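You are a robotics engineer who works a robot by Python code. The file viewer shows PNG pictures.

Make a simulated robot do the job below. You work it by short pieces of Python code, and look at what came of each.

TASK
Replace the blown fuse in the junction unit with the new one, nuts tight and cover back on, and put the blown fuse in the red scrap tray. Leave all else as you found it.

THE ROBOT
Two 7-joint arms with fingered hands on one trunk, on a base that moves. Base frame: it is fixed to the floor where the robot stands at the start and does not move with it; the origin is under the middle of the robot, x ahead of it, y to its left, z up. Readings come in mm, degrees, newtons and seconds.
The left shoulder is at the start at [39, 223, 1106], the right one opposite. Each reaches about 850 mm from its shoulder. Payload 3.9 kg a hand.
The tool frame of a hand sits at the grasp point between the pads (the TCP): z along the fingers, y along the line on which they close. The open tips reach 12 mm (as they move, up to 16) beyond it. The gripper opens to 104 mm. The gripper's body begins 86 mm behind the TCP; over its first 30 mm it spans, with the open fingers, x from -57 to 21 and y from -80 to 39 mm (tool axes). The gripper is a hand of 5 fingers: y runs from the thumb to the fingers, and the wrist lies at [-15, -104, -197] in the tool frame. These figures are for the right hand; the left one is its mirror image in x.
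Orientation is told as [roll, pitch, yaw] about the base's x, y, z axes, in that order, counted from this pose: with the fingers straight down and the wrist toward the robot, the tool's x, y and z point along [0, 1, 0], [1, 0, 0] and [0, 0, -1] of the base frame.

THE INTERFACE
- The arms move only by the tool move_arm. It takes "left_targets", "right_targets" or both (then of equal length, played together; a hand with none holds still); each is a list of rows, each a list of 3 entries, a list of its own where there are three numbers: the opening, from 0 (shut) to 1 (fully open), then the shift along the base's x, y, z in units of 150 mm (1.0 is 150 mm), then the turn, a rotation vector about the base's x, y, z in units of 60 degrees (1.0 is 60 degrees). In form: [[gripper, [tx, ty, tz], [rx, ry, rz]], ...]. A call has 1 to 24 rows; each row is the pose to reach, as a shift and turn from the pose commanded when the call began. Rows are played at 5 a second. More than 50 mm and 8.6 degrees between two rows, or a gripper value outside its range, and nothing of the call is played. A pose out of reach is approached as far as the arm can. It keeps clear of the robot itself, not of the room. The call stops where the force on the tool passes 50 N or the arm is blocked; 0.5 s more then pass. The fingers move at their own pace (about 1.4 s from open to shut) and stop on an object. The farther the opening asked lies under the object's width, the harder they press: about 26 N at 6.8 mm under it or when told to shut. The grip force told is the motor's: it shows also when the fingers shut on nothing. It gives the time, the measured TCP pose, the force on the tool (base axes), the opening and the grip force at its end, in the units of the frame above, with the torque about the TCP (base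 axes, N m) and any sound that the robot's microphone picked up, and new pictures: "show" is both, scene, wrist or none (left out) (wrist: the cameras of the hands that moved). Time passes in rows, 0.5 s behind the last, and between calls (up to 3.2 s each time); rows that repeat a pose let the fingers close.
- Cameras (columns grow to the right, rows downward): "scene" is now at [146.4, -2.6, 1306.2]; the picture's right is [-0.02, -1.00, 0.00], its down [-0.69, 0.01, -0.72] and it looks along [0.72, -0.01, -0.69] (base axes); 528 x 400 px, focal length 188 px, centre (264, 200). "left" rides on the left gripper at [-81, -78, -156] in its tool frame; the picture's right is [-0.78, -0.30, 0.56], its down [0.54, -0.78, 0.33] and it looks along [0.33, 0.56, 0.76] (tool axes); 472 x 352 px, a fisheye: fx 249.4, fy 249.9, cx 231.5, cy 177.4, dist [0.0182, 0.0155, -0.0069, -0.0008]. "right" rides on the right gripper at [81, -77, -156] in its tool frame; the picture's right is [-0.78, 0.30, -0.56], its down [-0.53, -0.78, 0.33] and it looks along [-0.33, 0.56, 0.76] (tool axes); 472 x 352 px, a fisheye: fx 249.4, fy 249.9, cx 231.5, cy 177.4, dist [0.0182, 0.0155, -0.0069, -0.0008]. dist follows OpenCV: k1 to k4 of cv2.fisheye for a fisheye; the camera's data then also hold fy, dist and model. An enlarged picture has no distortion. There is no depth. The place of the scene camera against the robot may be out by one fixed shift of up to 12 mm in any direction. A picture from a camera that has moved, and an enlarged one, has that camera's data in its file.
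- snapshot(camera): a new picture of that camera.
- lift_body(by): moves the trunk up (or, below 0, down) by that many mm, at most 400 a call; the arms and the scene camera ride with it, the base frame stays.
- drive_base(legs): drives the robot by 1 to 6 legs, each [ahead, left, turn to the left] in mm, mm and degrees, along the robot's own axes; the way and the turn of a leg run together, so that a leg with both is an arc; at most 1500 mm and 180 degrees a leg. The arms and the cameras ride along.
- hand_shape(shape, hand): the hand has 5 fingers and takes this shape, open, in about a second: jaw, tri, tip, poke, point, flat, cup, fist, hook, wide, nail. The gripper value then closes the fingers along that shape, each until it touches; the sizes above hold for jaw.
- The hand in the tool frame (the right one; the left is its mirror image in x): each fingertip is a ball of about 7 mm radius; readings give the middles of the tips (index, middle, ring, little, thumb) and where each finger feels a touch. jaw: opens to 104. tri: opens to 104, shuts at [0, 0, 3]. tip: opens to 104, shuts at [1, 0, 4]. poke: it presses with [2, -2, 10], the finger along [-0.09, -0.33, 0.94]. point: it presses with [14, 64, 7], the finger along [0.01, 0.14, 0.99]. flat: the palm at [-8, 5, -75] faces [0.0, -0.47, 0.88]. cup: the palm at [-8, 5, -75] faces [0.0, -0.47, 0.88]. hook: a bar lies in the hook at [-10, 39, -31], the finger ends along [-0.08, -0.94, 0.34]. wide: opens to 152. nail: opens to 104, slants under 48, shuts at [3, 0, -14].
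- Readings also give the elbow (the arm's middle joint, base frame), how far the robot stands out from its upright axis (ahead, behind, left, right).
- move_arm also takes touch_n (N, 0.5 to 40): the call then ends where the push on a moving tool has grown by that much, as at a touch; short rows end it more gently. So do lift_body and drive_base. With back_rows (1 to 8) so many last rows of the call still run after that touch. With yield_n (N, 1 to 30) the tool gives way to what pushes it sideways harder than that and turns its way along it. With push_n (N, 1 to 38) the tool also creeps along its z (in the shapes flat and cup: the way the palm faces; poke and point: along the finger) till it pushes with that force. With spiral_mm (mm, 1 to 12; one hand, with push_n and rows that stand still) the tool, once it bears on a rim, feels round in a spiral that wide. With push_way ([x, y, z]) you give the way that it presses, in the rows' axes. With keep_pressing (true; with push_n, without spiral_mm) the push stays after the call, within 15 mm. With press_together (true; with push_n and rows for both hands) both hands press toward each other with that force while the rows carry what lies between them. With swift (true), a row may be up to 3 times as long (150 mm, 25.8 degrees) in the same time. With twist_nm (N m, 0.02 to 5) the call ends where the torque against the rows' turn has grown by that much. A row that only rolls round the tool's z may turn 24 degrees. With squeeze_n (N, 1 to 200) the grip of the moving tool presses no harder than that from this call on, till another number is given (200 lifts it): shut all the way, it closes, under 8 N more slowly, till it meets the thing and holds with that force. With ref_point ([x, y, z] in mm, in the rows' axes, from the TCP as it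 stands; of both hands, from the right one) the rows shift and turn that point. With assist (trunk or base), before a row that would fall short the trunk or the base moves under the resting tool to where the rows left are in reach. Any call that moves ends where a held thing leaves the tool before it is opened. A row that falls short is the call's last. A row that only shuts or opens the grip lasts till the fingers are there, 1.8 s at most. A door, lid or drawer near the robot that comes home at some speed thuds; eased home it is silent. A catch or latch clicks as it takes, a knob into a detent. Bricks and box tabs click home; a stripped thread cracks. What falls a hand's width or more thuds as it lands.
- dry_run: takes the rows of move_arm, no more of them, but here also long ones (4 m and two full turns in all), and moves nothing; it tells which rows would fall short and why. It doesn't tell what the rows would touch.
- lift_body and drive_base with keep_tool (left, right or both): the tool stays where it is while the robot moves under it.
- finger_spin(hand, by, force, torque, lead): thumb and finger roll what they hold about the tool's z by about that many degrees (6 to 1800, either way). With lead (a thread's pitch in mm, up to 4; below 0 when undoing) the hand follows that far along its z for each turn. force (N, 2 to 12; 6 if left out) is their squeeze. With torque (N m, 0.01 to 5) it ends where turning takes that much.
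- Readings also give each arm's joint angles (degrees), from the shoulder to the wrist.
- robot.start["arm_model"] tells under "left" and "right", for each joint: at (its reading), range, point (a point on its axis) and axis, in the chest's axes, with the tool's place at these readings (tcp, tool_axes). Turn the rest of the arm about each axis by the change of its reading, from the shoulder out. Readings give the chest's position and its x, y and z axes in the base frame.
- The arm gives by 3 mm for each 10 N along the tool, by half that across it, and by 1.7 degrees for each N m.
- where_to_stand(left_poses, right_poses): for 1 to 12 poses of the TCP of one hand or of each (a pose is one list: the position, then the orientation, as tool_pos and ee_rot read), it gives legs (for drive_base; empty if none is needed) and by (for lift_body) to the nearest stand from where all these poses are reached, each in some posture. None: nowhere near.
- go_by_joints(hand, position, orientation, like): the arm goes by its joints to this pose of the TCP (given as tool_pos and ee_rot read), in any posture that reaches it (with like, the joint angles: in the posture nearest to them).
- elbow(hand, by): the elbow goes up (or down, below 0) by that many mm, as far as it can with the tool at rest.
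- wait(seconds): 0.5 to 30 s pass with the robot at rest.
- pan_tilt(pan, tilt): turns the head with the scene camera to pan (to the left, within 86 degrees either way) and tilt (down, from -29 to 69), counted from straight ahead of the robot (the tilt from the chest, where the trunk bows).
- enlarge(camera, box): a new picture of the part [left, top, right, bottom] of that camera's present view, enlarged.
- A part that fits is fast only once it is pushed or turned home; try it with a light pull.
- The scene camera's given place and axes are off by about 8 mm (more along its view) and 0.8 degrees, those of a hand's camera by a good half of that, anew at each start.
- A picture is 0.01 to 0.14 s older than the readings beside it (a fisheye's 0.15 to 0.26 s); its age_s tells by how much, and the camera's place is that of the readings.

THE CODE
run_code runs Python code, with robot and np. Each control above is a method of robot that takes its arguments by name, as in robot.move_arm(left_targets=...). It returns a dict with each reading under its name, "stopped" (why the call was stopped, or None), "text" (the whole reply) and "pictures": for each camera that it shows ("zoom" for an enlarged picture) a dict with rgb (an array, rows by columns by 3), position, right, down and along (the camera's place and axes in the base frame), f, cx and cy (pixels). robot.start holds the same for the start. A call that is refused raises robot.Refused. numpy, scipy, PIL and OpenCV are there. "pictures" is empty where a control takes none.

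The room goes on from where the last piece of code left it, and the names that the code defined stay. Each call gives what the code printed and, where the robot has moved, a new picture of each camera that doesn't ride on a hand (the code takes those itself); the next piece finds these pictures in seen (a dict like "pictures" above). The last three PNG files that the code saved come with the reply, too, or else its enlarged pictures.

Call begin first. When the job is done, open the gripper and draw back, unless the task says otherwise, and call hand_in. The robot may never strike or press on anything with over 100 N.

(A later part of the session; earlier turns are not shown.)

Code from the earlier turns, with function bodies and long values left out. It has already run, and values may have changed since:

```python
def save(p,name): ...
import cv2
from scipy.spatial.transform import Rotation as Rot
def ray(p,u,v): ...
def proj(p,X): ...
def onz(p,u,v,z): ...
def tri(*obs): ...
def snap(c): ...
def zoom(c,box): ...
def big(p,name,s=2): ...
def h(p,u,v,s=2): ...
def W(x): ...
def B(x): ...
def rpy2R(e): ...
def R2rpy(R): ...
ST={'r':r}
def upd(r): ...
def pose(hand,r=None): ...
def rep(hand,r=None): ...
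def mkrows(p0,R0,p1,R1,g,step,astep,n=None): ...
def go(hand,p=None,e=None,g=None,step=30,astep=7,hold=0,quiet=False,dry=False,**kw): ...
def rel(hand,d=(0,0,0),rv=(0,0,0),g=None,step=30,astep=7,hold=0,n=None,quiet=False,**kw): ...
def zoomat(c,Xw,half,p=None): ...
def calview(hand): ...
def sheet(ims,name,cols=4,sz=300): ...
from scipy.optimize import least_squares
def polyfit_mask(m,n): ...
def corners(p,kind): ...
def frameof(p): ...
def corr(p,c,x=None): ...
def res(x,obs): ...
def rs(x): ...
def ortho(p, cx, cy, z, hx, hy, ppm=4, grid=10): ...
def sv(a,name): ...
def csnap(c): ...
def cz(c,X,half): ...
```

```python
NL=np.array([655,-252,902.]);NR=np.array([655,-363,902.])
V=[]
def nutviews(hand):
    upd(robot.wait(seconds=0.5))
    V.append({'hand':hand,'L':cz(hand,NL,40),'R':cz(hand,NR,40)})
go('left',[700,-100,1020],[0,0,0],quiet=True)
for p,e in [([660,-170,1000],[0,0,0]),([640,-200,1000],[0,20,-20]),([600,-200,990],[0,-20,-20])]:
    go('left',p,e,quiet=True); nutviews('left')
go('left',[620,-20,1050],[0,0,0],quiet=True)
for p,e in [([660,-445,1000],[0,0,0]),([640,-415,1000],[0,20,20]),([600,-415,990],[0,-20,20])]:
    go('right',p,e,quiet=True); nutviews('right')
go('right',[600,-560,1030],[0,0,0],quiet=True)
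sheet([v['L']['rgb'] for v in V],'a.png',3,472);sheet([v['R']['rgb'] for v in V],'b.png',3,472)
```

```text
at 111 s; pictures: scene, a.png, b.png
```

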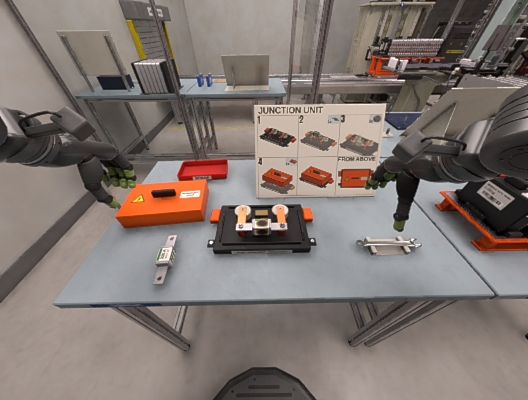

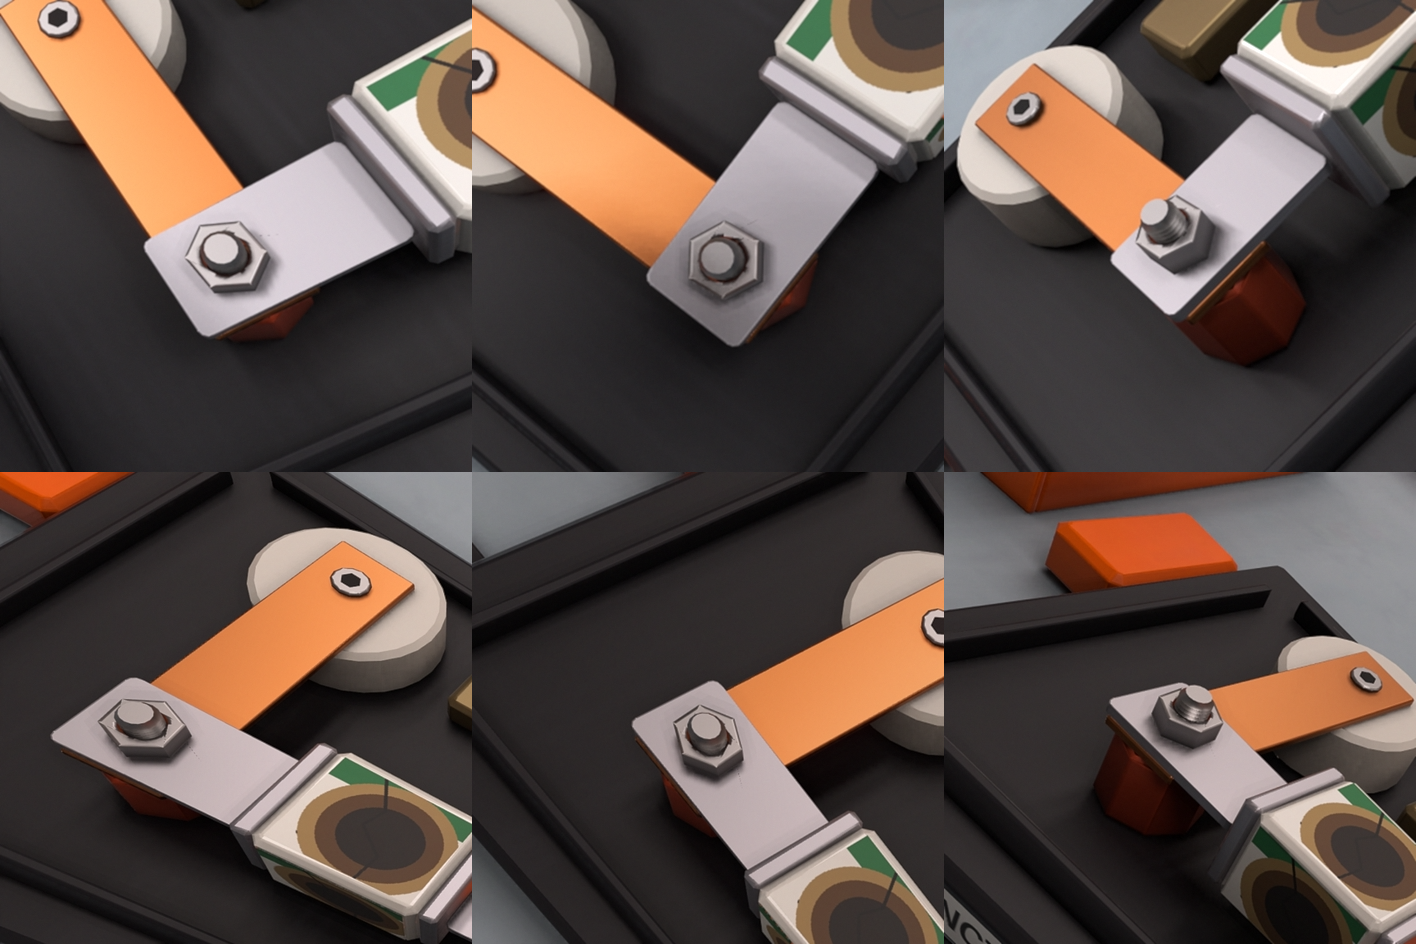

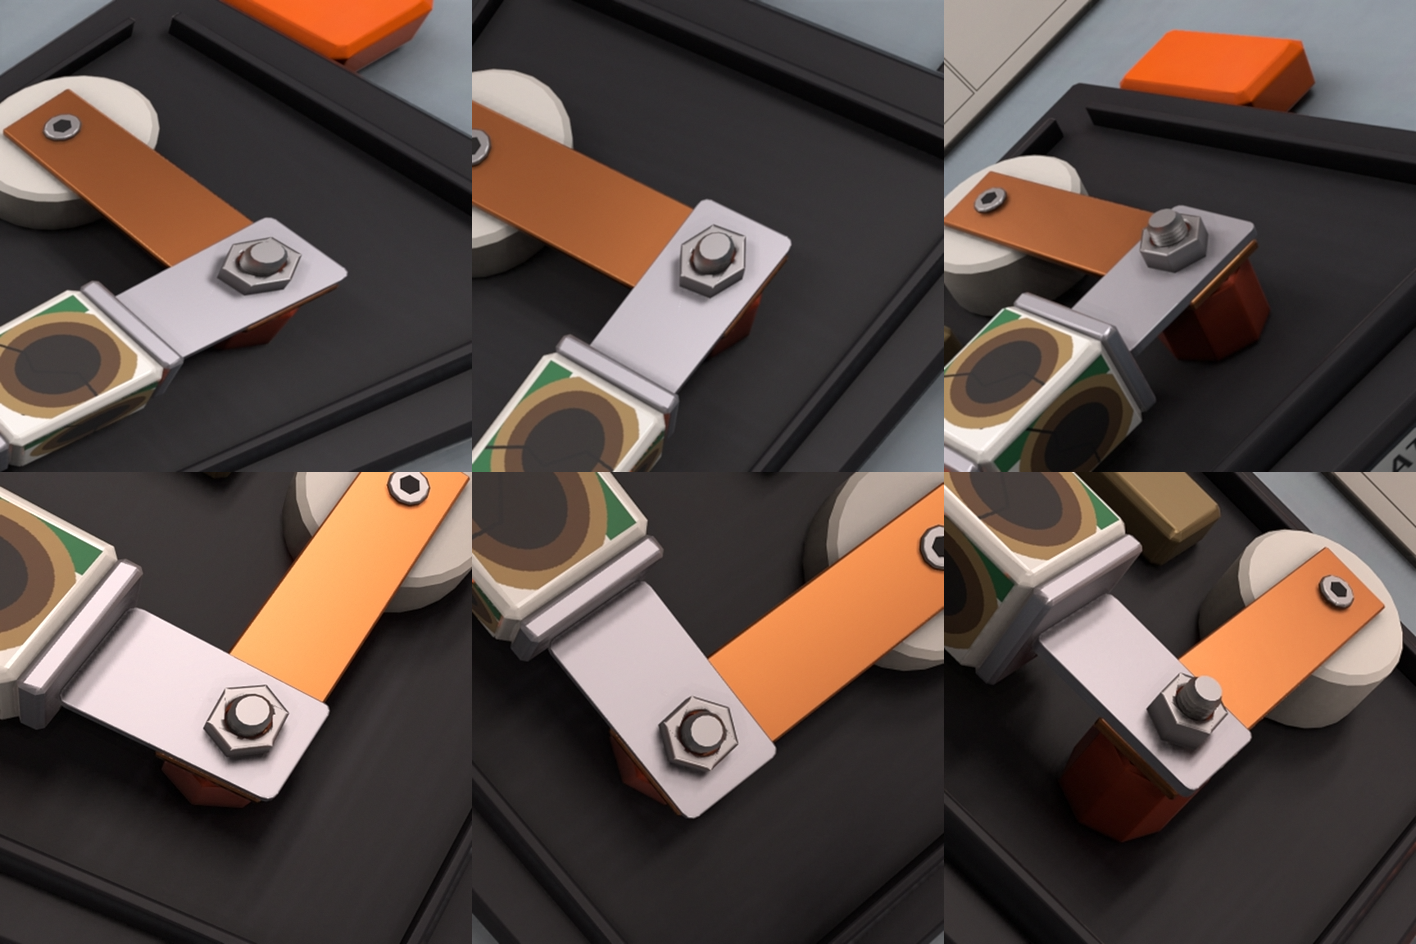

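```python
def sh(i,u,v): return u-(i%3)*472, v-(i//3)*472
def tw(obs):
    X,e=tri(*obs); return W(X),e
def T(k,pts): return tw([(V[i][k],*sh(i,*p)) for i,p in enumerate(pts) if p])
print('studL',T('L',[(222,247),(717,257),(1154,211),(132,716),(706,725),(1197,696)]))
print('studR',T('R',[(268,254),(715,247),(1163,220),(256,712),(707,731),(1207,688)]))
print('screwL',T('L',[(58,18),None,(1023,107),(351,580),None,(1366,677)]))
print('screwR',T('R',[(62,126),None,(989,198),(409,484),None,(1336,589)]))
print('tabL far',T('L',[(143,240),(645,277),(1109,259),(134,675),(713,678),(1191,682) and None]))
print('tabL near',T('L',[(207,339),(736,349),(1171,317),(49,736),(631,720),(1109,699)]))
print('tabR near',T('R',[(350,273),(793,243),(1256,222),(272,800),(691,820),(1207,791)]))
ims=[ortho(V[i]['L'],655,-253,901.5,16,16,14,5) for i in (0,1,4)]+[ortho(V[i]['R'],655,-362,901.5,16,16,14,5) for i in (1,3,4)]
sheet(ims,'a.png',3,448)
```

```text
studL (array([ 647.21, -251.75,  914.79]), [1.0, 0.1, 0.7, 0.6, 1.0, 0.4])
studR (array([ 648.01, -363.66,  913.97]), [2.2, 0.4, 0.4, 1.0, 0.6, 0.8])
screwL (array([ 715.38, -251.41,  901.87]), [1.4, 0.8, 0.7, 0.6])
screwR (array([ 715.83, -363.28,  901.85]), [1.7, 1.0, 0.7, 0.6])
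tabL far (array([ 658.53, -239.24,  903.18]), [0.6, 0.4, 0.3, 1.0, 1.0])
tabL near (array([ 636.25, -239.24,  903.2 ]), [1.5, 0.5, 0.2, 0.8, 1.3, 0.5])
tabR near (array([ 637.04, -376.59,  903.15]), [2.4, 1.1, 0.4, 0.2, 0.2, 3.0])
at 111 s; pictures: a.png
```

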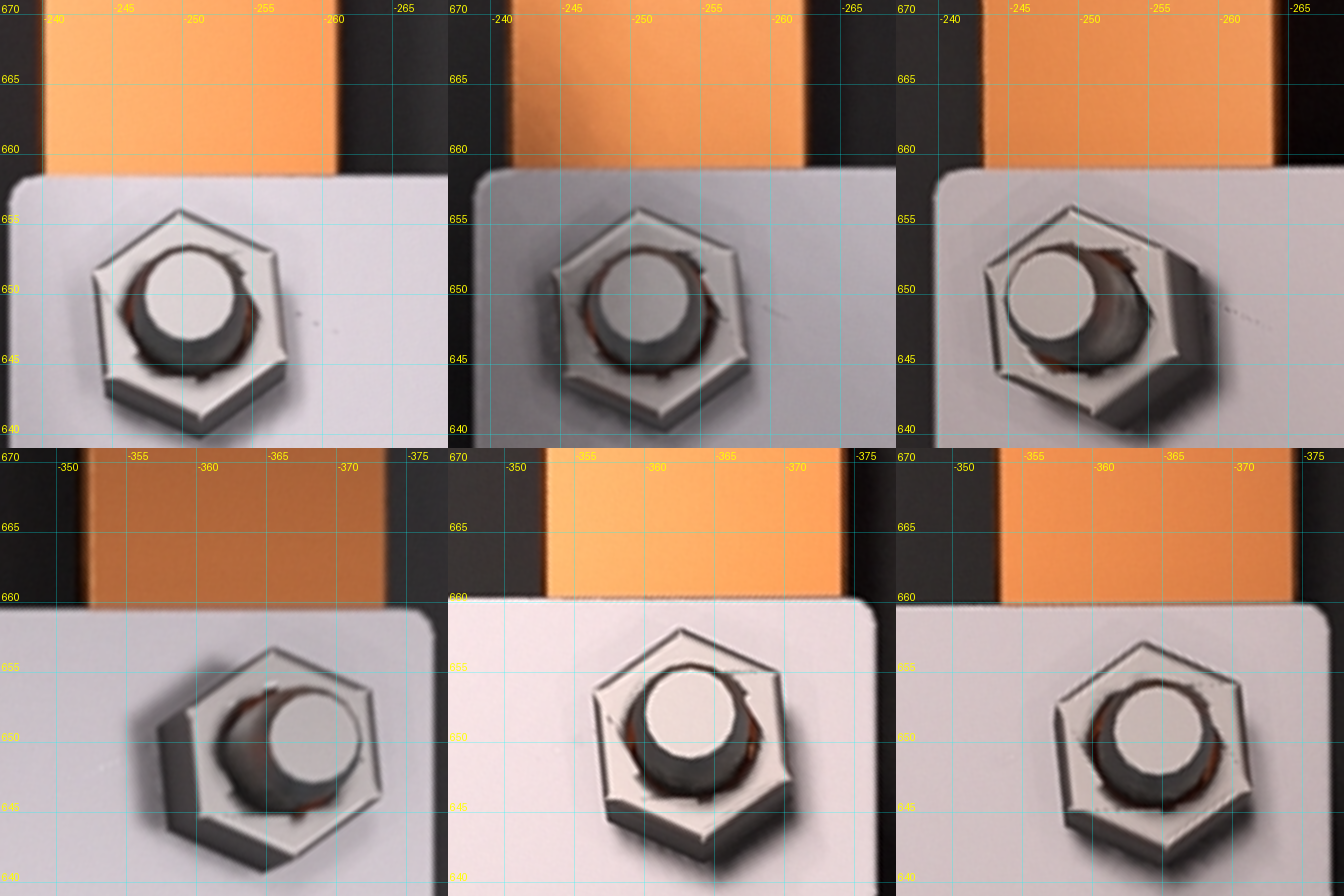

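```python
SL=np.array([647.3,-251.7]);SR=np.array([648.0,-363.7])
SP=np.array([608,-648,868.]); RG=np.array([608,-572,868.])
V=[]
for p,e in [([620,-720,990],[0,0,10]),([590,-700,960],[0,20,20]),([560,-700,950],[0,-30,20]),([610,-660,960],[-20,0,0])]:
    go('right',p,e,quiet=True); upd(robot.wait(seconds=0.5))
    V.append({'S':cz('right',SP,100),'G':cz('right',RG,40),'O':cz('right',[608,-722,868],40)})
sheet([v['S']['rgb'] for v in V],'a.png',2,472);sheet([v['G']['rgb'] for v in V],'b.png',2,472)
zs=cz('scene',SP,44); big(zs,'c.png')
```

```text
at 119 s; pictures: scene, a.png, b.png, c.png
```

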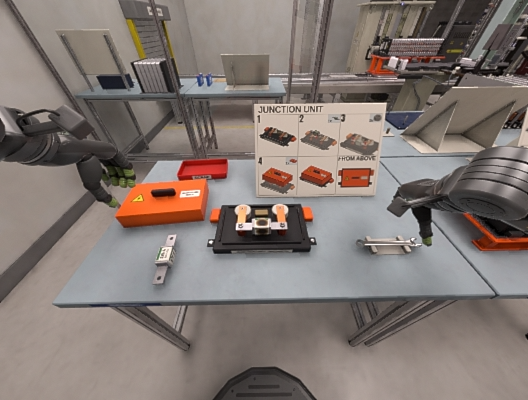

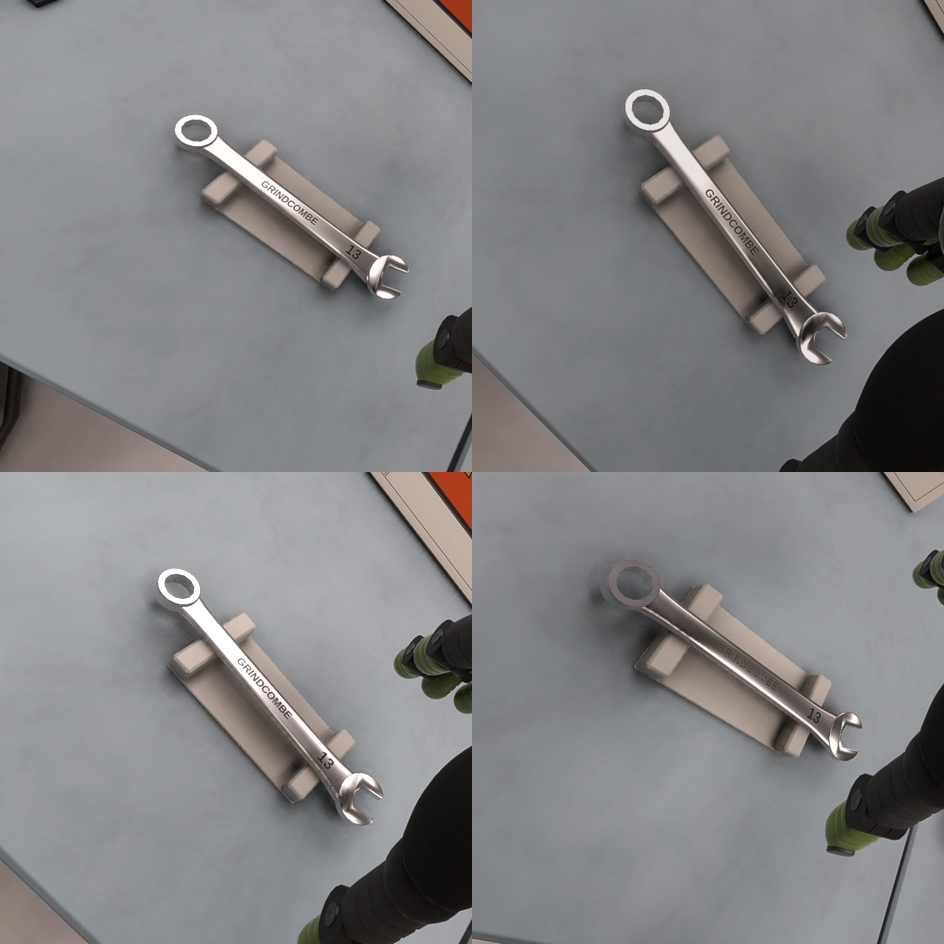

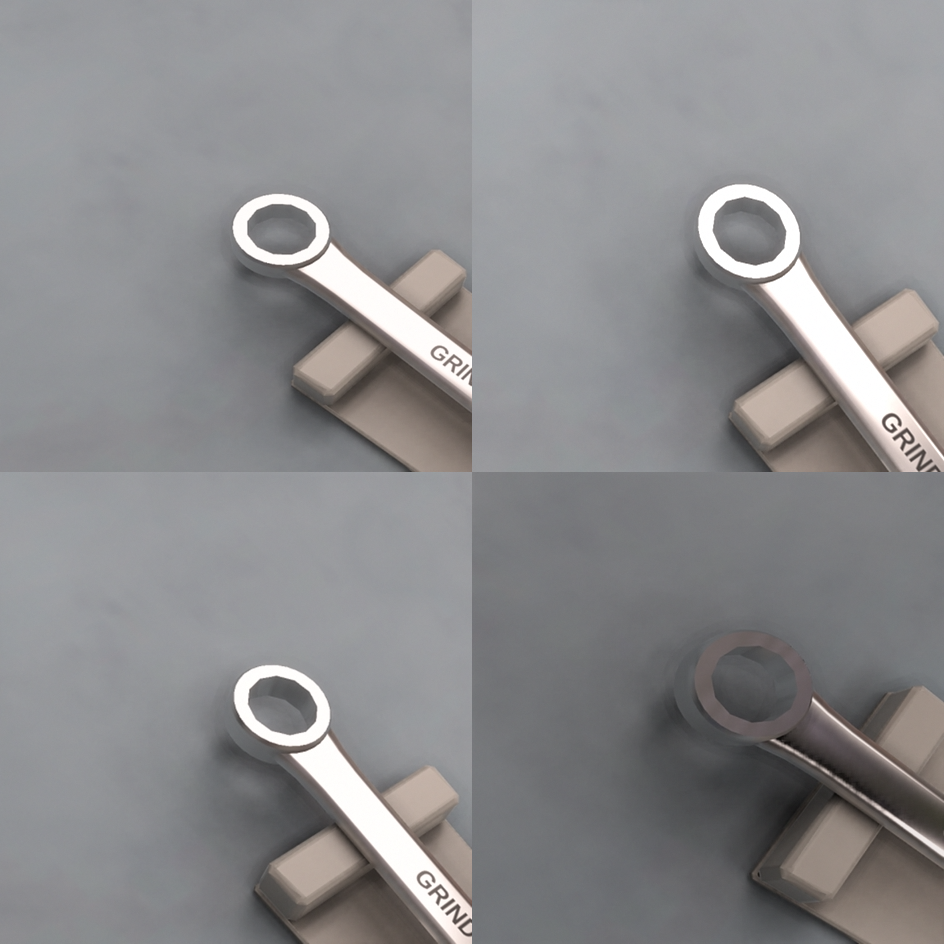

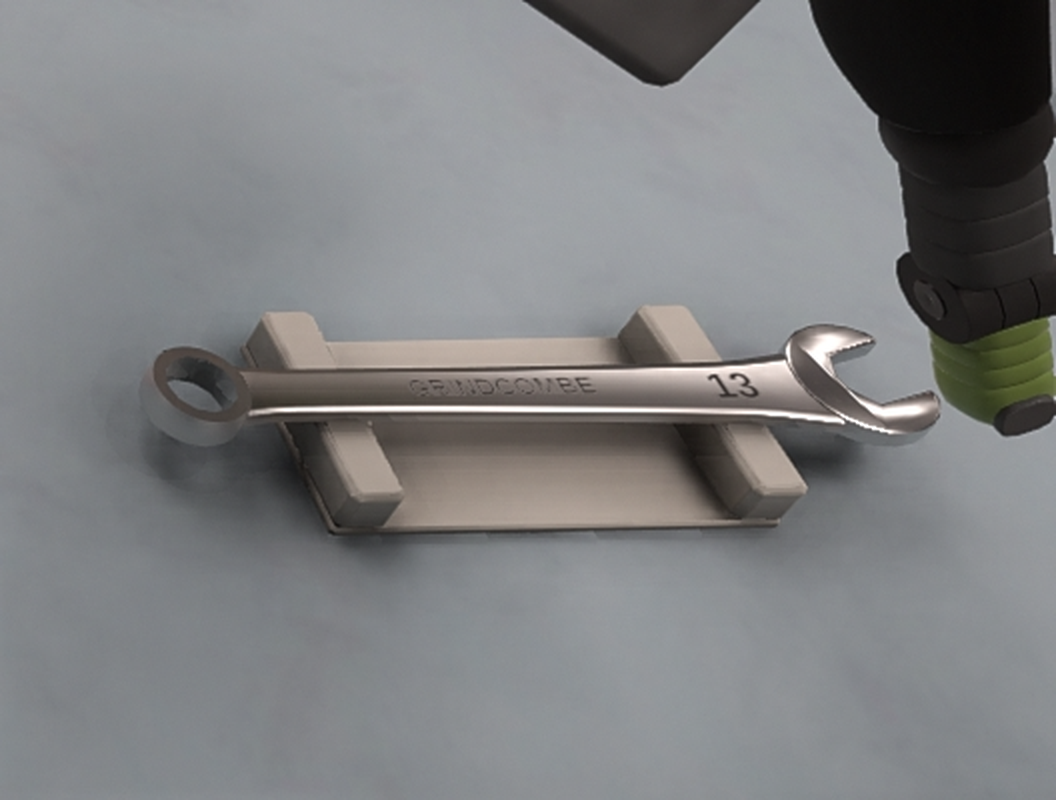

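```python
def sh2(i,u,v): return u-(i%2)*472, v-(i//2)*472
def T2(k,pts): return tw([(V[i][k],*sh2(i,*p)) for i,p in enumerate(pts) if p])
print('ring',T2('G',[(281,230),(749,231),(282,706),(753,683)]))
print('13',T2('S',[(353,253),(789,299),(326,761),(815,716)]))
print('G',T2('S',[(266,185),(710,195),(242,662),None]))
print('jaw notch',T2('S',[(386,274),(819,335),(360,794),(843,733)]))
print('rib front-left top',T2('G',[(296,367),(733,402),(271,897),(789,877)]))
print('plate corner',T2('S',[(326,291),(757,335),(293,803),(782,755)]))
# fit ring circle
pts=[]
for i in range(3):
    a=V[i]['G']['rgb'].astype(float).mean(2); c=np.array(sh2(i,*[(281,230),(749,231),(282,706)][i]),float)
    P=[];Q=[]
    for t in np.radians(np.arange(0,360,3)):
        d=np.array([np.cos(t),np.sin(t)]); rr=np.arange(10,70,.25); xy=c+rr[:,None]*d
        v=cv2.remap(a.astype(np.float32),xy[:,0:1].astype(np.float32),xy[:,1:2].astype(np.float32),cv2.INTER_LINEAR).ravel()>205
        k=np.where(v)[0]
        if len(k)==0: continue
        k0=k[0]; k1=k0
        while k1+1<len(v) and v[k1+1]: k1+=1
        if k1<len(v)-1: P.append(xy[k1]); Q.append(xy[k0])
    pts.append((np.array(P),np.array(Q)))
def rr_(x):
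    n=Rot.from_euler('xy',x[3:5],degrees=True).apply([0,0,1]); out=[]
    for i in range(3):
        p=V[i]['G']; c=x[:3]+x[6+3*i:9+3*i]
        for u,v in pts[i][0]:
            o,d=ray(p,u,v); o=W(o);d=W(d); X=o+d*((c-o)@n)/(d@n); out.append(np.linalg.norm(X-c)-x[5])
    return np.r_[out,x[6:]*.1]
f=least_squares(rr_,np.r_[610,-578,875,0,0,10,np.zeros(9)],loss='soft_l1',f_scale=.05); print(f.x,np.std(f.fun))
zr=f.x[2]
sheet([ortho(V[i]['G'],f.x[0],f.x[1]-3,zr,16,16,14,5) for i in range(4)],'b.png',2,448)
sv(np.vstack([ortho(V[i]['S'],610,-650,zr-3,35,100,6,10) for i in (1,2)]),'a.png')
```

```text
ring (array([ 613.55, -571.5 ,  869.65]), [1.2, 0.8, 0.8, 0.4])
13 (array([ 611.25, -691.75,  871.21]), [1.3, 1.4, 1.2, 0.1])
G (array([ 611.61, -622.19,  872.2 ]), [0.8, 0.9, 0.5])
jaw notch (array([ 613.44, -718.98,  870.07]), [1.1, 1.0, 2.0, 0.6])
rib front-left top (array([ 588.94, -600.39,  859.44]), [1.8, 3.3, 4.4, 1.3])
plate corner (array([ 588.  , -697.96,  851.27]), [3.2, 1.5, 2.4, 1.1])
[ 611.03 -573.69  876.91   -0.61    1.88    9.92   -0.2    -0.23   -0.46    0.89    1.35    0.43   -0.29   -0.31    0.01] 0.030050987637350837
at 119 s; pictures: b.png, a.png
```

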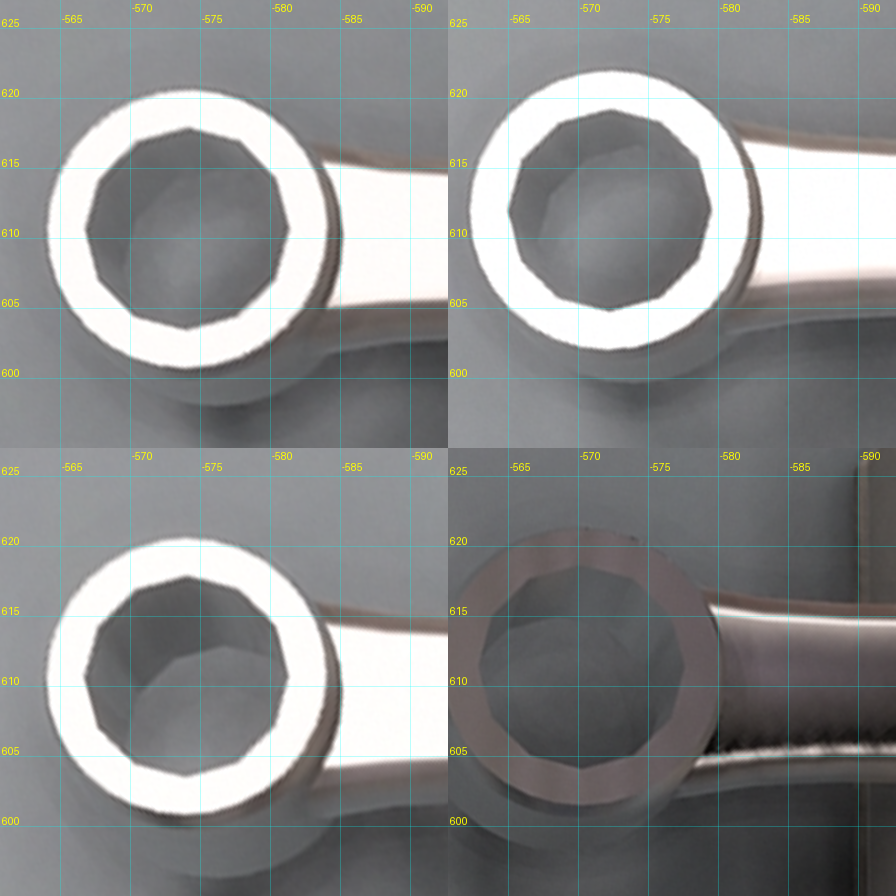

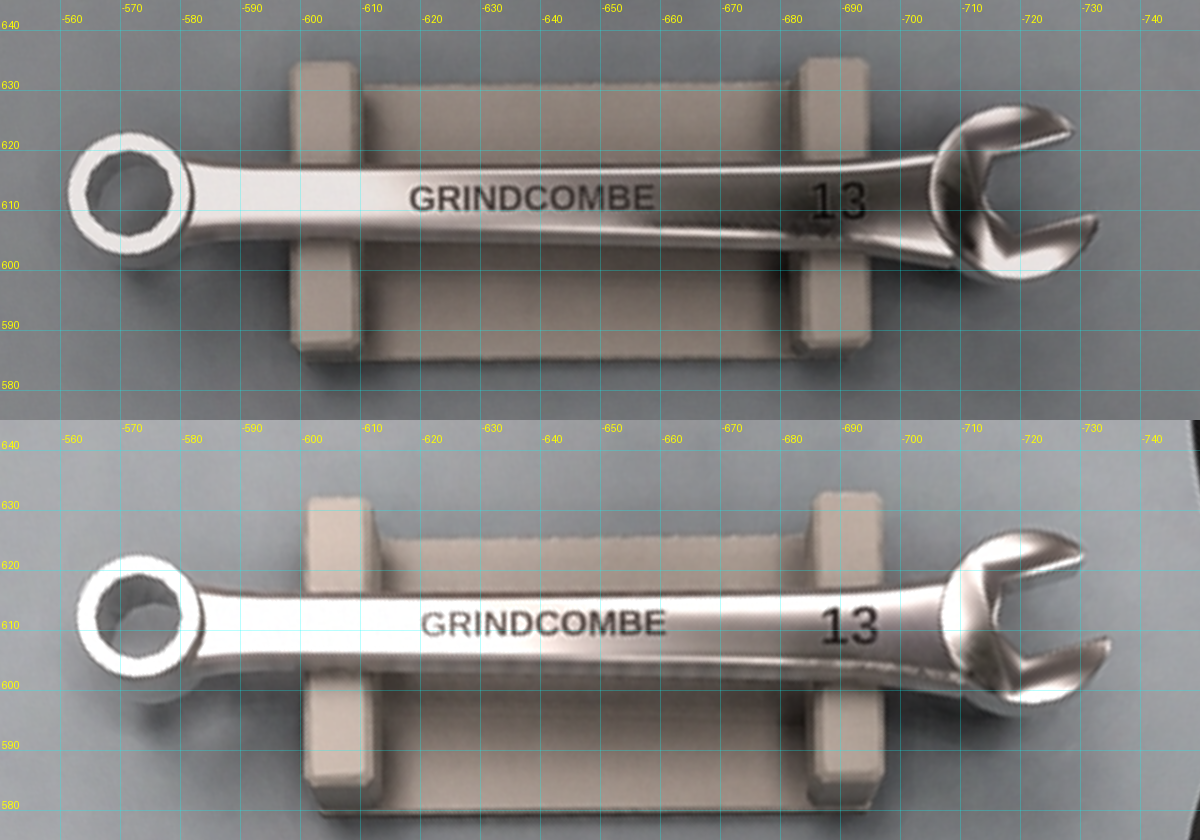

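```python
go('right',[611.5,-662,930],[0,0,-0.5])
for shp in ('tip','nail','tri'):
    r=upd(robot.hand_shape(shape=shp,hand='right'))
    for g in (0.3,0.12):
        r=rel('right',g=g,quiet=True); print(shp,g,r['right_grip_width'],r['right_fingertips'])
rel('right',g=0.33)
big(csnap('right'),'a.png'); big(cz('scene',[611,-662,900],44),'b.png')
```

```text
right t 120.0 p [ 610.16 -662.92  931.8 ] rpy [ 0.   0.1 -0.5] F [ 0.   0.  -0.1] M [-0.01  0.03 -0.03] w 103.8 gf 0.0 stop None
    right joints allow a turn about the tool's z of: [320.0, -20.0]
tip 0.3 28.8 [[0.1, 22.0, 4.8], [-9.2, -3.9, -46.9], [-24.7, -7.0, -55.0], [-36.3, -8.2, -61.9], [0.4, -22.4, 3.0]]
tip 0.12 11.6 [[1.0, 13.8, 4.1], [-9.2, -3.9, -46.9], [-24.7, -7.0, -55.0], [-36.3, -8.2, -61.9], [-0.7, -14.7, 3.1]]
nail 0.3 31.0 [[2.0, 22.5, -14.7], [-9.2, -3.9, -46.9], [-24.7, -7.0, -55.0], [-36.3, -8.2, -61.9], [1.2, -23.1, -14.8]]
nail 0.12 12.9 [[2.7, 13.1, -14.2], [-9.2, -3.9, -46.9], [-25.0, -6.4, -56.4], [-37.5, -7.8, -61.2], [2.7, -14.0, -15.1]]
tri 0.3 29.3 [[8.4, 22.9, 4.6], [-9.3, 21.7, 4.9], [-25.0, -7.3, -55.6], [-37.5, -7.8, -61.2], [-0.3, -23.1, 2.9]]
tri 0.12 12.0 [[9.1, 11.7, 2.9], [-8.6, 11.4, 2.8], [-25.3, -6.5, -56.3], [-36.5, -8.3, -61.8], [0.4, -10.0, 1.7]]
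right t 134.3 p [ 610.65 -663.04  931.6 ] rpy [-0.1  0.1 -0.5] F [ 0.04  0.09 -0.7 ] M [-0.   -0.01 -0.01] w 34.9 gf 0.0 stop None
    right joints allow a turn about the tool's z of: [320.0, -20.0]
at 134 s; pictures: scene, a.png, b.png
```

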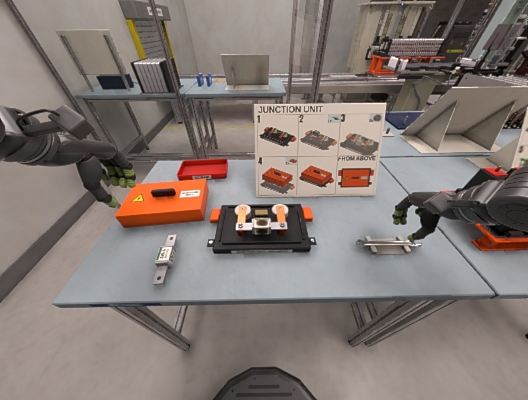

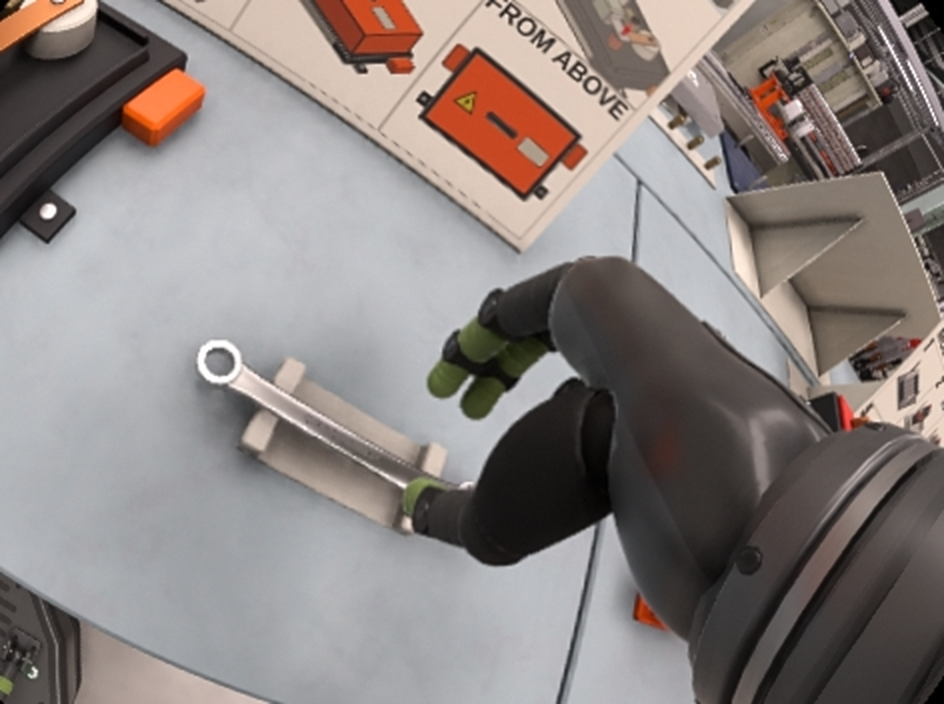

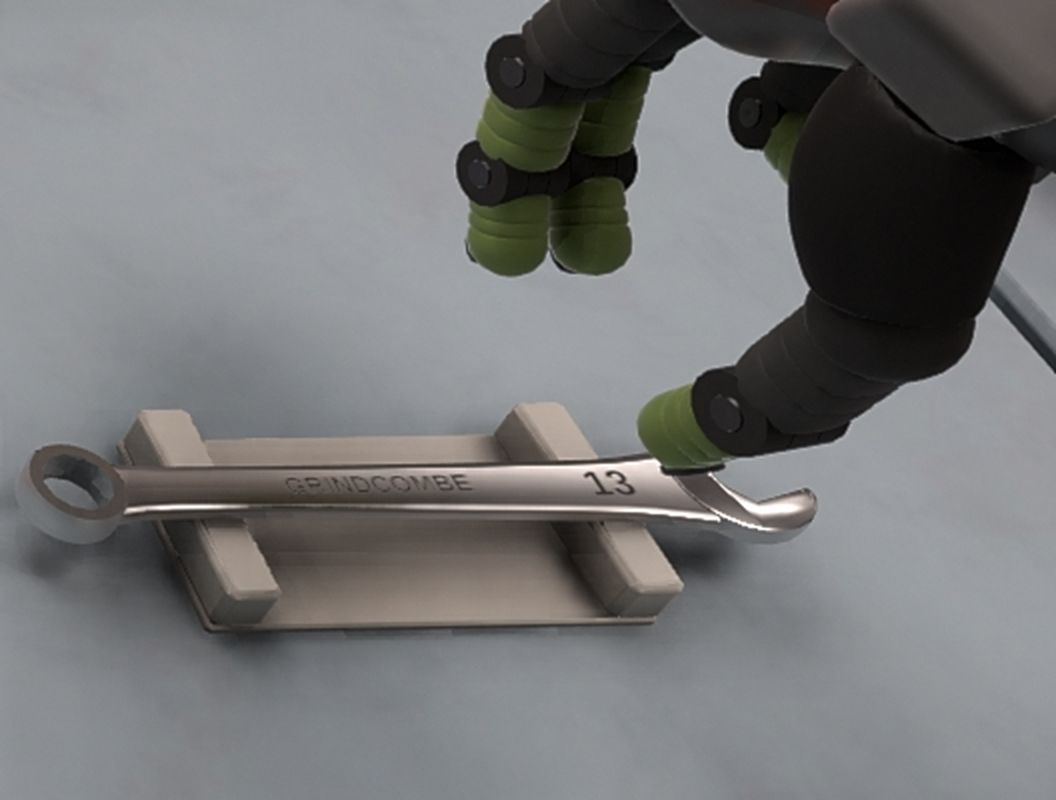

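```python
def fine(hand,p,e=None,tol=0.5,n=3,**kw):
    for i in range(n):
        p0,R0=pose(hand)
        R1=R0 if e is None else (rpy2R(e) if np.ndim(e)==1 else e)
        if np.linalg.norm(p0-np.array(p))<tol and np.linalg.norm(Rot.from_matrix(R1@R0.T).as_rotvec(degrees=True))<0.35: break
        r=go(hand,p,R1,quiet=True,hold=1,**kw)
        if r['stopped']: break
    rep(hand)
go('right',[611.3,-663,890],[0,0,-0.5],step=15)
go('right',[611.3,-663,872],[0,0,-0.5],step=3,touch_n=3)
fine('right',[611.3,-663,872],[0,0,-0.5])
big(cz('right',[611,-655,870],70),'a.png'); big(cz('scene',[611,-655,875],40),'b.png')
```

```text
right t 135.2 p [ 610.34 -662.02  887.7 ] rpy [-0.1  0.1 -0.5] F [ 0.88 -0.73 -1.2 ] M [ 0.02  0.04 -0.02] w 35.2 gf 0.1 stop None
    right joints allow a turn about the tool's z of: [320.0, -20.0]
right t 136.8 p [ 612.15 -663.6   872.5 ] rpy [-0.1  0.1 -0.5] F [ 0.28 -0.35 -0.5 ] M [ 0.02  0.04 -0.01] w 35.2 gf 0.0 stop None
    right joints allow a turn about the tool's z of: [320.0, -20.0]
right t 138.4 p [ 612.1  -662.26  873.3 ] rpy [-0.1  0.1 -0.5] F [-0.01  0.22 -0.5 ] M [ 0.01  0.   -0.04] w 35.2 gf 0.0 stop None
    right joints allow a turn about the tool's z of: [320.0, -20.0]
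at 138 s; pictures: scene, a.png, b.png
```

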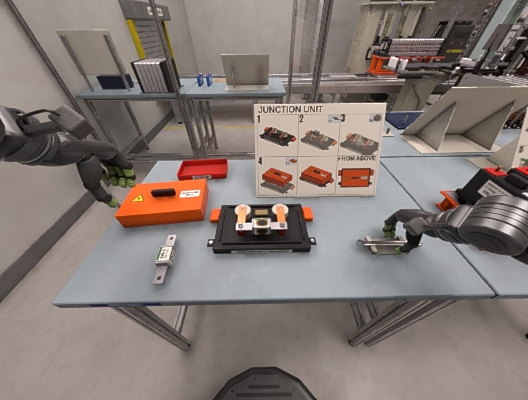

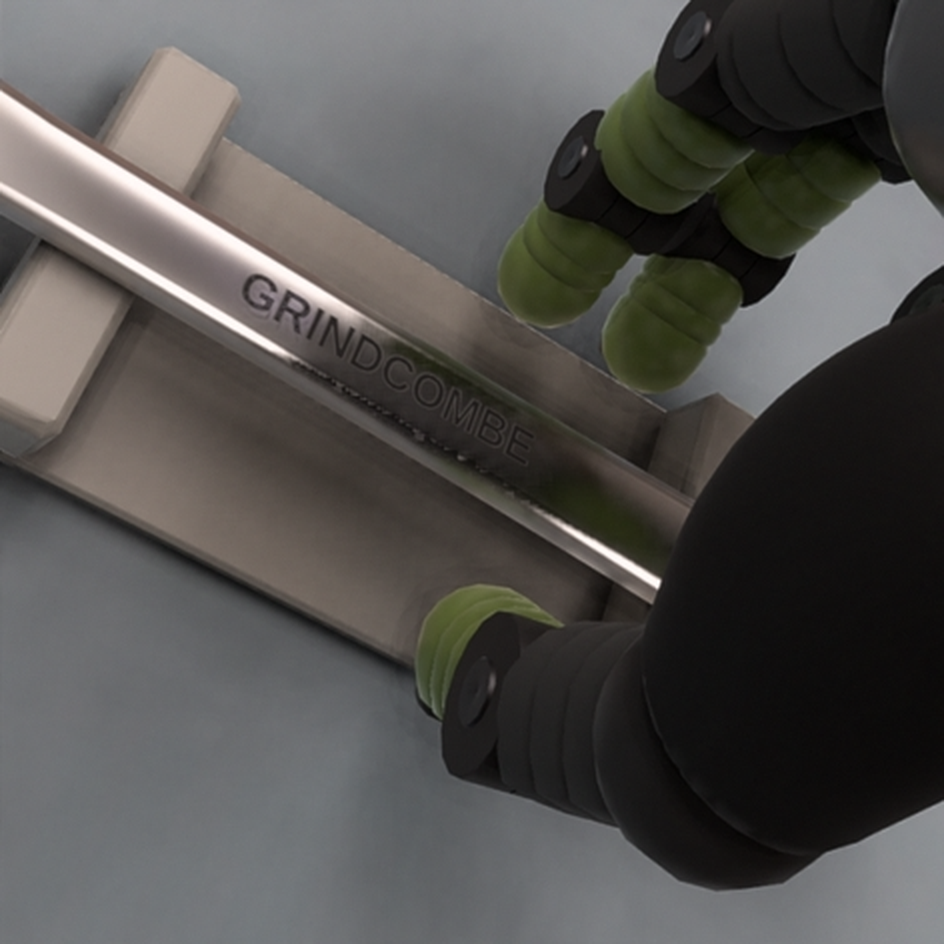

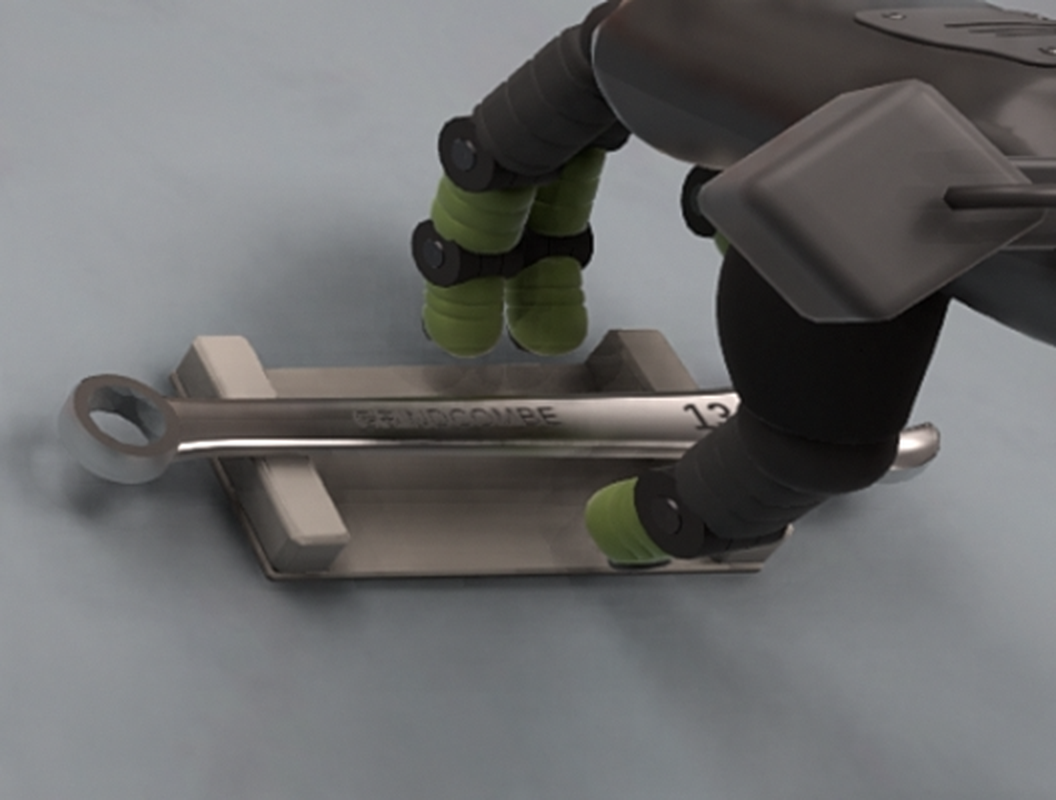

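```python
p=snap('right'); u,v=proj(corr(p,'right'),B([612,-604,869]))[0]; box=[u-40,v-30,u+40,v+30]
ref=corr(zoom('right',box),'right')
def orth_ref(img):
    q=dict(ref); q['rgb']=img; return ortho(q,611,-604,866,16,16,12,0).astype(np.float32).mean(2)
o0=orth_ref(ref['rgb']); p00=pose('right')[0]; cmd=np.zeros(3)
for d in [(1,0,0),(1,0,0),(1,0,0),(-1,0,0),(-1,0,0),(-1,0,0),(0,1,0),(0,1,0),(0,1,0),(0,-1,0),(0,-1,0),(0,-1,0),(.3,0,0),(.3,0,0),(-.6,0,0)]:
    rel('right',d,hold=1,quiet=True); cmd+=d
    o1=orth_ref(zoom('right',box)['rgb'])
    Wm=np.eye(2,3,dtype=np.float32); Wm[:,2]=[cmd[1]*12,cmd[0]*12]
    cc,Wm=cv2.findTransformECC(o0,o1,Wm,cv2.MOTION_TRANSLATION)
    print(cmd,'img',Wm[::-1,2]/12,'read',pose('right')[0]-p00,R2rpy(pose('right')[1]))
```

```text
[1. 0. 0.] img [0.26 0.93] read [ 1.48  1.09 -0.3 ] [-0.1  0.1 -0.5]
[2. 0. 0.] img [1.49 0.55] read [ 2.21 -0.45 -1.2 ] [-0.1  0.1 -0.5]
[3. 0. 0.] img [2.41 0.58] read [ 2.36 -0.85 -1.8 ] [-0.1  0.2 -0.5]
[2. 0. 0.] img [2.73 1.11] read [ 1.97 -1.22 -1.5 ] [-0.1  0.1 -0.5]
[1. 0. 0.] img [2.02 0.64] read [ 1.25  0.09 -0.1 ] [-0.1  0.1 -0.5]
[0. 0. 0.] img [1.26 0.31] read [-1.   -0.76  0.7 ] [-0.1  0.1 -0.5]
[0. 1. 0.] img [0.56 1.02] read [-2.38  0.09 -0.1 ] [-0.1  0.1 -0.5]
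[0. 2. 0.] img [-0.01  1.87] read [-0.29  0.57 -1.2 ] [-0.1  0.2 -0.5]
[0. 3. 0.] img [0.57 2.65] read [-0.44  3.16 -0.7 ] [-0.1  0.1 -0.5]
[0. 2. 0.] img [0.02 3.46] read [-1.36  1.6   0.9 ] [-0.1  0.2 -0.5]
[0. 1. 0.] img [0.55 2.24] read [-1.31  1.47  0.9 ] [-0.1  0.1 -0.5]
[0. 0. 0.] img [0.73 1.66] read [-0.18  1.07  1.  ] [ 0.   0.1 -0.5]
[0.3 0.  0. ] img [0.99 0.93] read [-0.22  0.98  1.  ] [-0.1  0.1 -0.5]
[0.6 0.  0. ] img [0.98 0.97] read [-0.27  1.11  1.  ] [-0.1  0.1 -0.5]
[0. 0. 0.] img [1.   1.01] read [-0.27  1.11  1.  ] [-0.1  0.1 -0.5]
at 146 s; pictures: scene, 293_zoom.png, 295_zoom.png, 297_zoom.png
```

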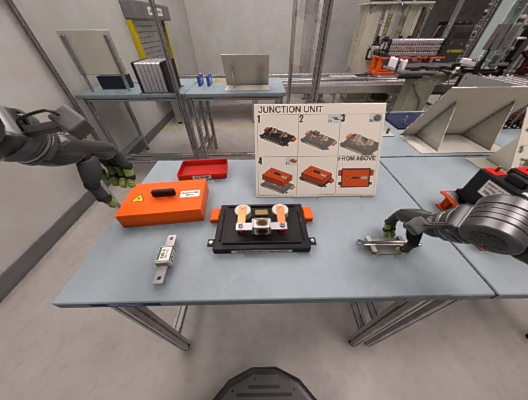

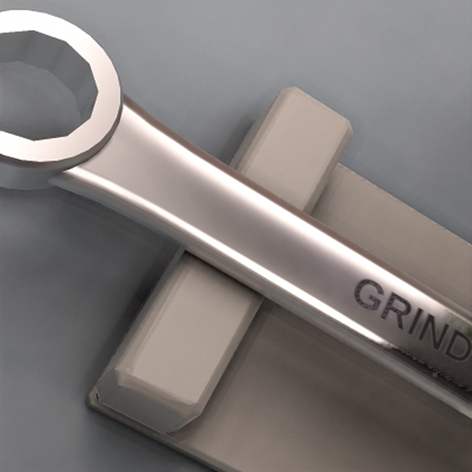

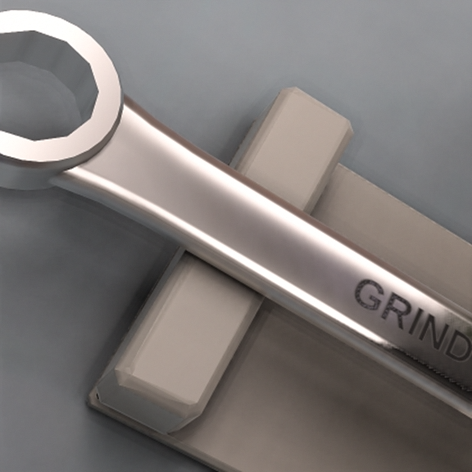

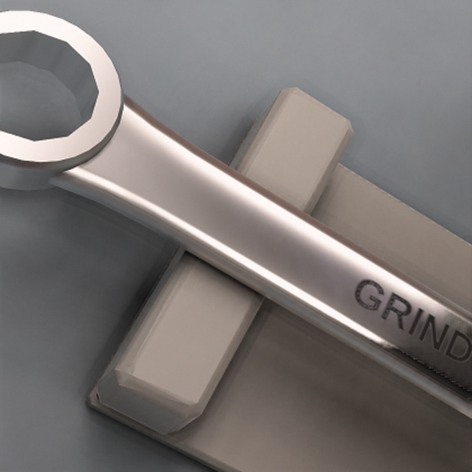

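```python
rel('right',[0,0,-2],hold=1)
rel('right',g=0.17,quiet=True)
rel('right',g=0.0,hold=2)
print(ST['r']['right_fingertips'])
SPAN_GRIP=pose('right')
a=cz('right',[611,-620,870],110)
rel('right',[0,0,25],step=4,hold=2)
print(ST['r']['right_fingertips'])
b=cz('right',[611,-620,895],110)
sheet([a['rgb'],b['rgb']],'a.png',2,472); big(cz('scene',[611,-655,895],40),'b.png')
```

```text
right t 146.8 p [ 611.09 -662.79  871.9 ] rpy [-0.1  0.1 -0.5] F [-1.42 -0.24 -1.1 ] M [-0.02  0.01 -0.01] w 35.2 gf 0.1 stop None
    right joints allow a turn about the tool's z of: [320.0, -20.0]
right t 149.9 p [ 611.14 -662.93  871.6 ] rpy [-0.1  0.2 -0.5] F [ 0.2  -0.53  0.  ] M [-0.02  0.01  0.01] w 8.8 gf 25.8 stop None
    right_touch: [[7.7, 6.4, 4.2], [-7.6, 7.2, 3.4], -, -, [-0.1, -6.4, 3.2]]
    right joints allow a turn about the tool's z of: [320.0, -20.0]
[[9.2, 11.5, 4.0], [-8.6, 11.8, 2.7], [-24.5, -6.7, -63.8], [-36.4, -7.1, -69.0], [0.1, -11.4, 1.8]]
right t 151.8 p [ 612.04 -664.1   895.9 ] rpy [-0.1  0.1 -0.5] F [-0.01 -0.76  0.5 ] M [-0.04  0.02  0.03] w 8.8 gf 26.5 stop None
    right_touch: [[8.2, 6.2, 4.2], [-7.9, 6.6, 3.5], -, -, [0.7, -7.4, 3.0]]
    right joints allow a turn about the tool's z of: [320.0, -20.0]
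[[9.2, 11.5, 4.0], [-8.6, 11.8, 2.7], [-24.9, -3.5, -65.7], [-37.1, -5.4, -69.8], [0.1, -11.4, 1.8]]
at 152 s; pictures: scene, a.png, b.png
```

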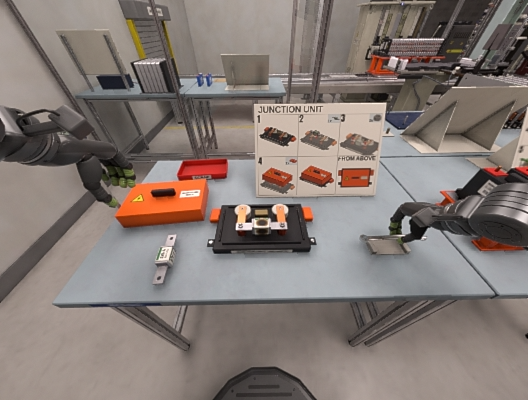

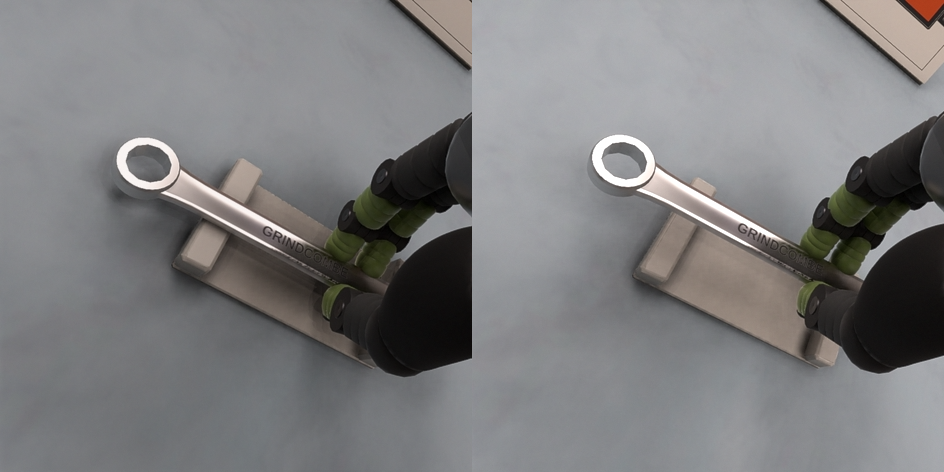

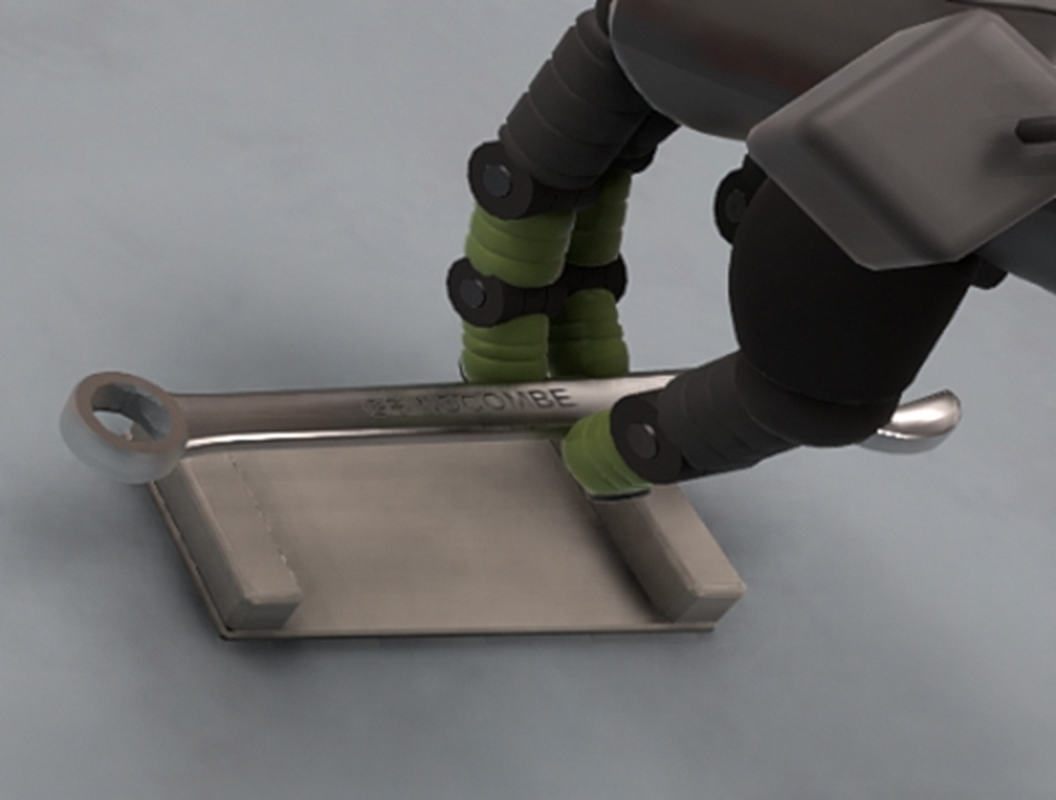

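```python
rel('right',[0,0,60],step=15,quiet=True)
go('right',[648,-455,945],[0,0,0],step=20)
go('left',[660,-120,975],[0,-30,-45])
upd(robot.wait(seconds=0.5))
def ringguess(t=(91,0,-1)):
    p,R=pose('right'); return p+R@np.array(t,float)
g=ringguess()
Z={c:cz(c,g,hh) for c,hh in (('right',39),('left',39),('scene',30))}
big(Z['right'],'a.png');big(Z['left'],'b.png');big(Z['scene'],'c.png')
```

```text
right t 156.6 p [ 649.95 -455.96  943.5 ] rpy [-0.2 -0.2 -0. ] F [-0.42  0.52 -1.4 ] M [ 0.   -0.01  0.02] w 8.4 gf 25.9 stop None
    right_touch: [[8.7, 6.7, 4.5], [-8.1, 7.1, 2.6], -, -, [1.4, -6.1, 2.7]]
    right joints allow a turn about the tool's z of: [310.0, -50.0]
left t 159.6 p [ 658.54 -119.81  977.4 ] rpy [  0.1 -30.  -44.9] F [ 0.26  0.32 -1.1 ] M [-0.04 -0.02 -0.02] w 43.8 gf 0.1 stop None
    right_touch: [[9.0, 6.1, 4.7], [-7.9, 7.5, 2.9], -, -, [1.0, -7.7, 2.7]]
    left joints allow a turn about the tool's z of: [0.0, 0.0]
at 160 s; pictures: scene, a.png, b.png, c.png
```

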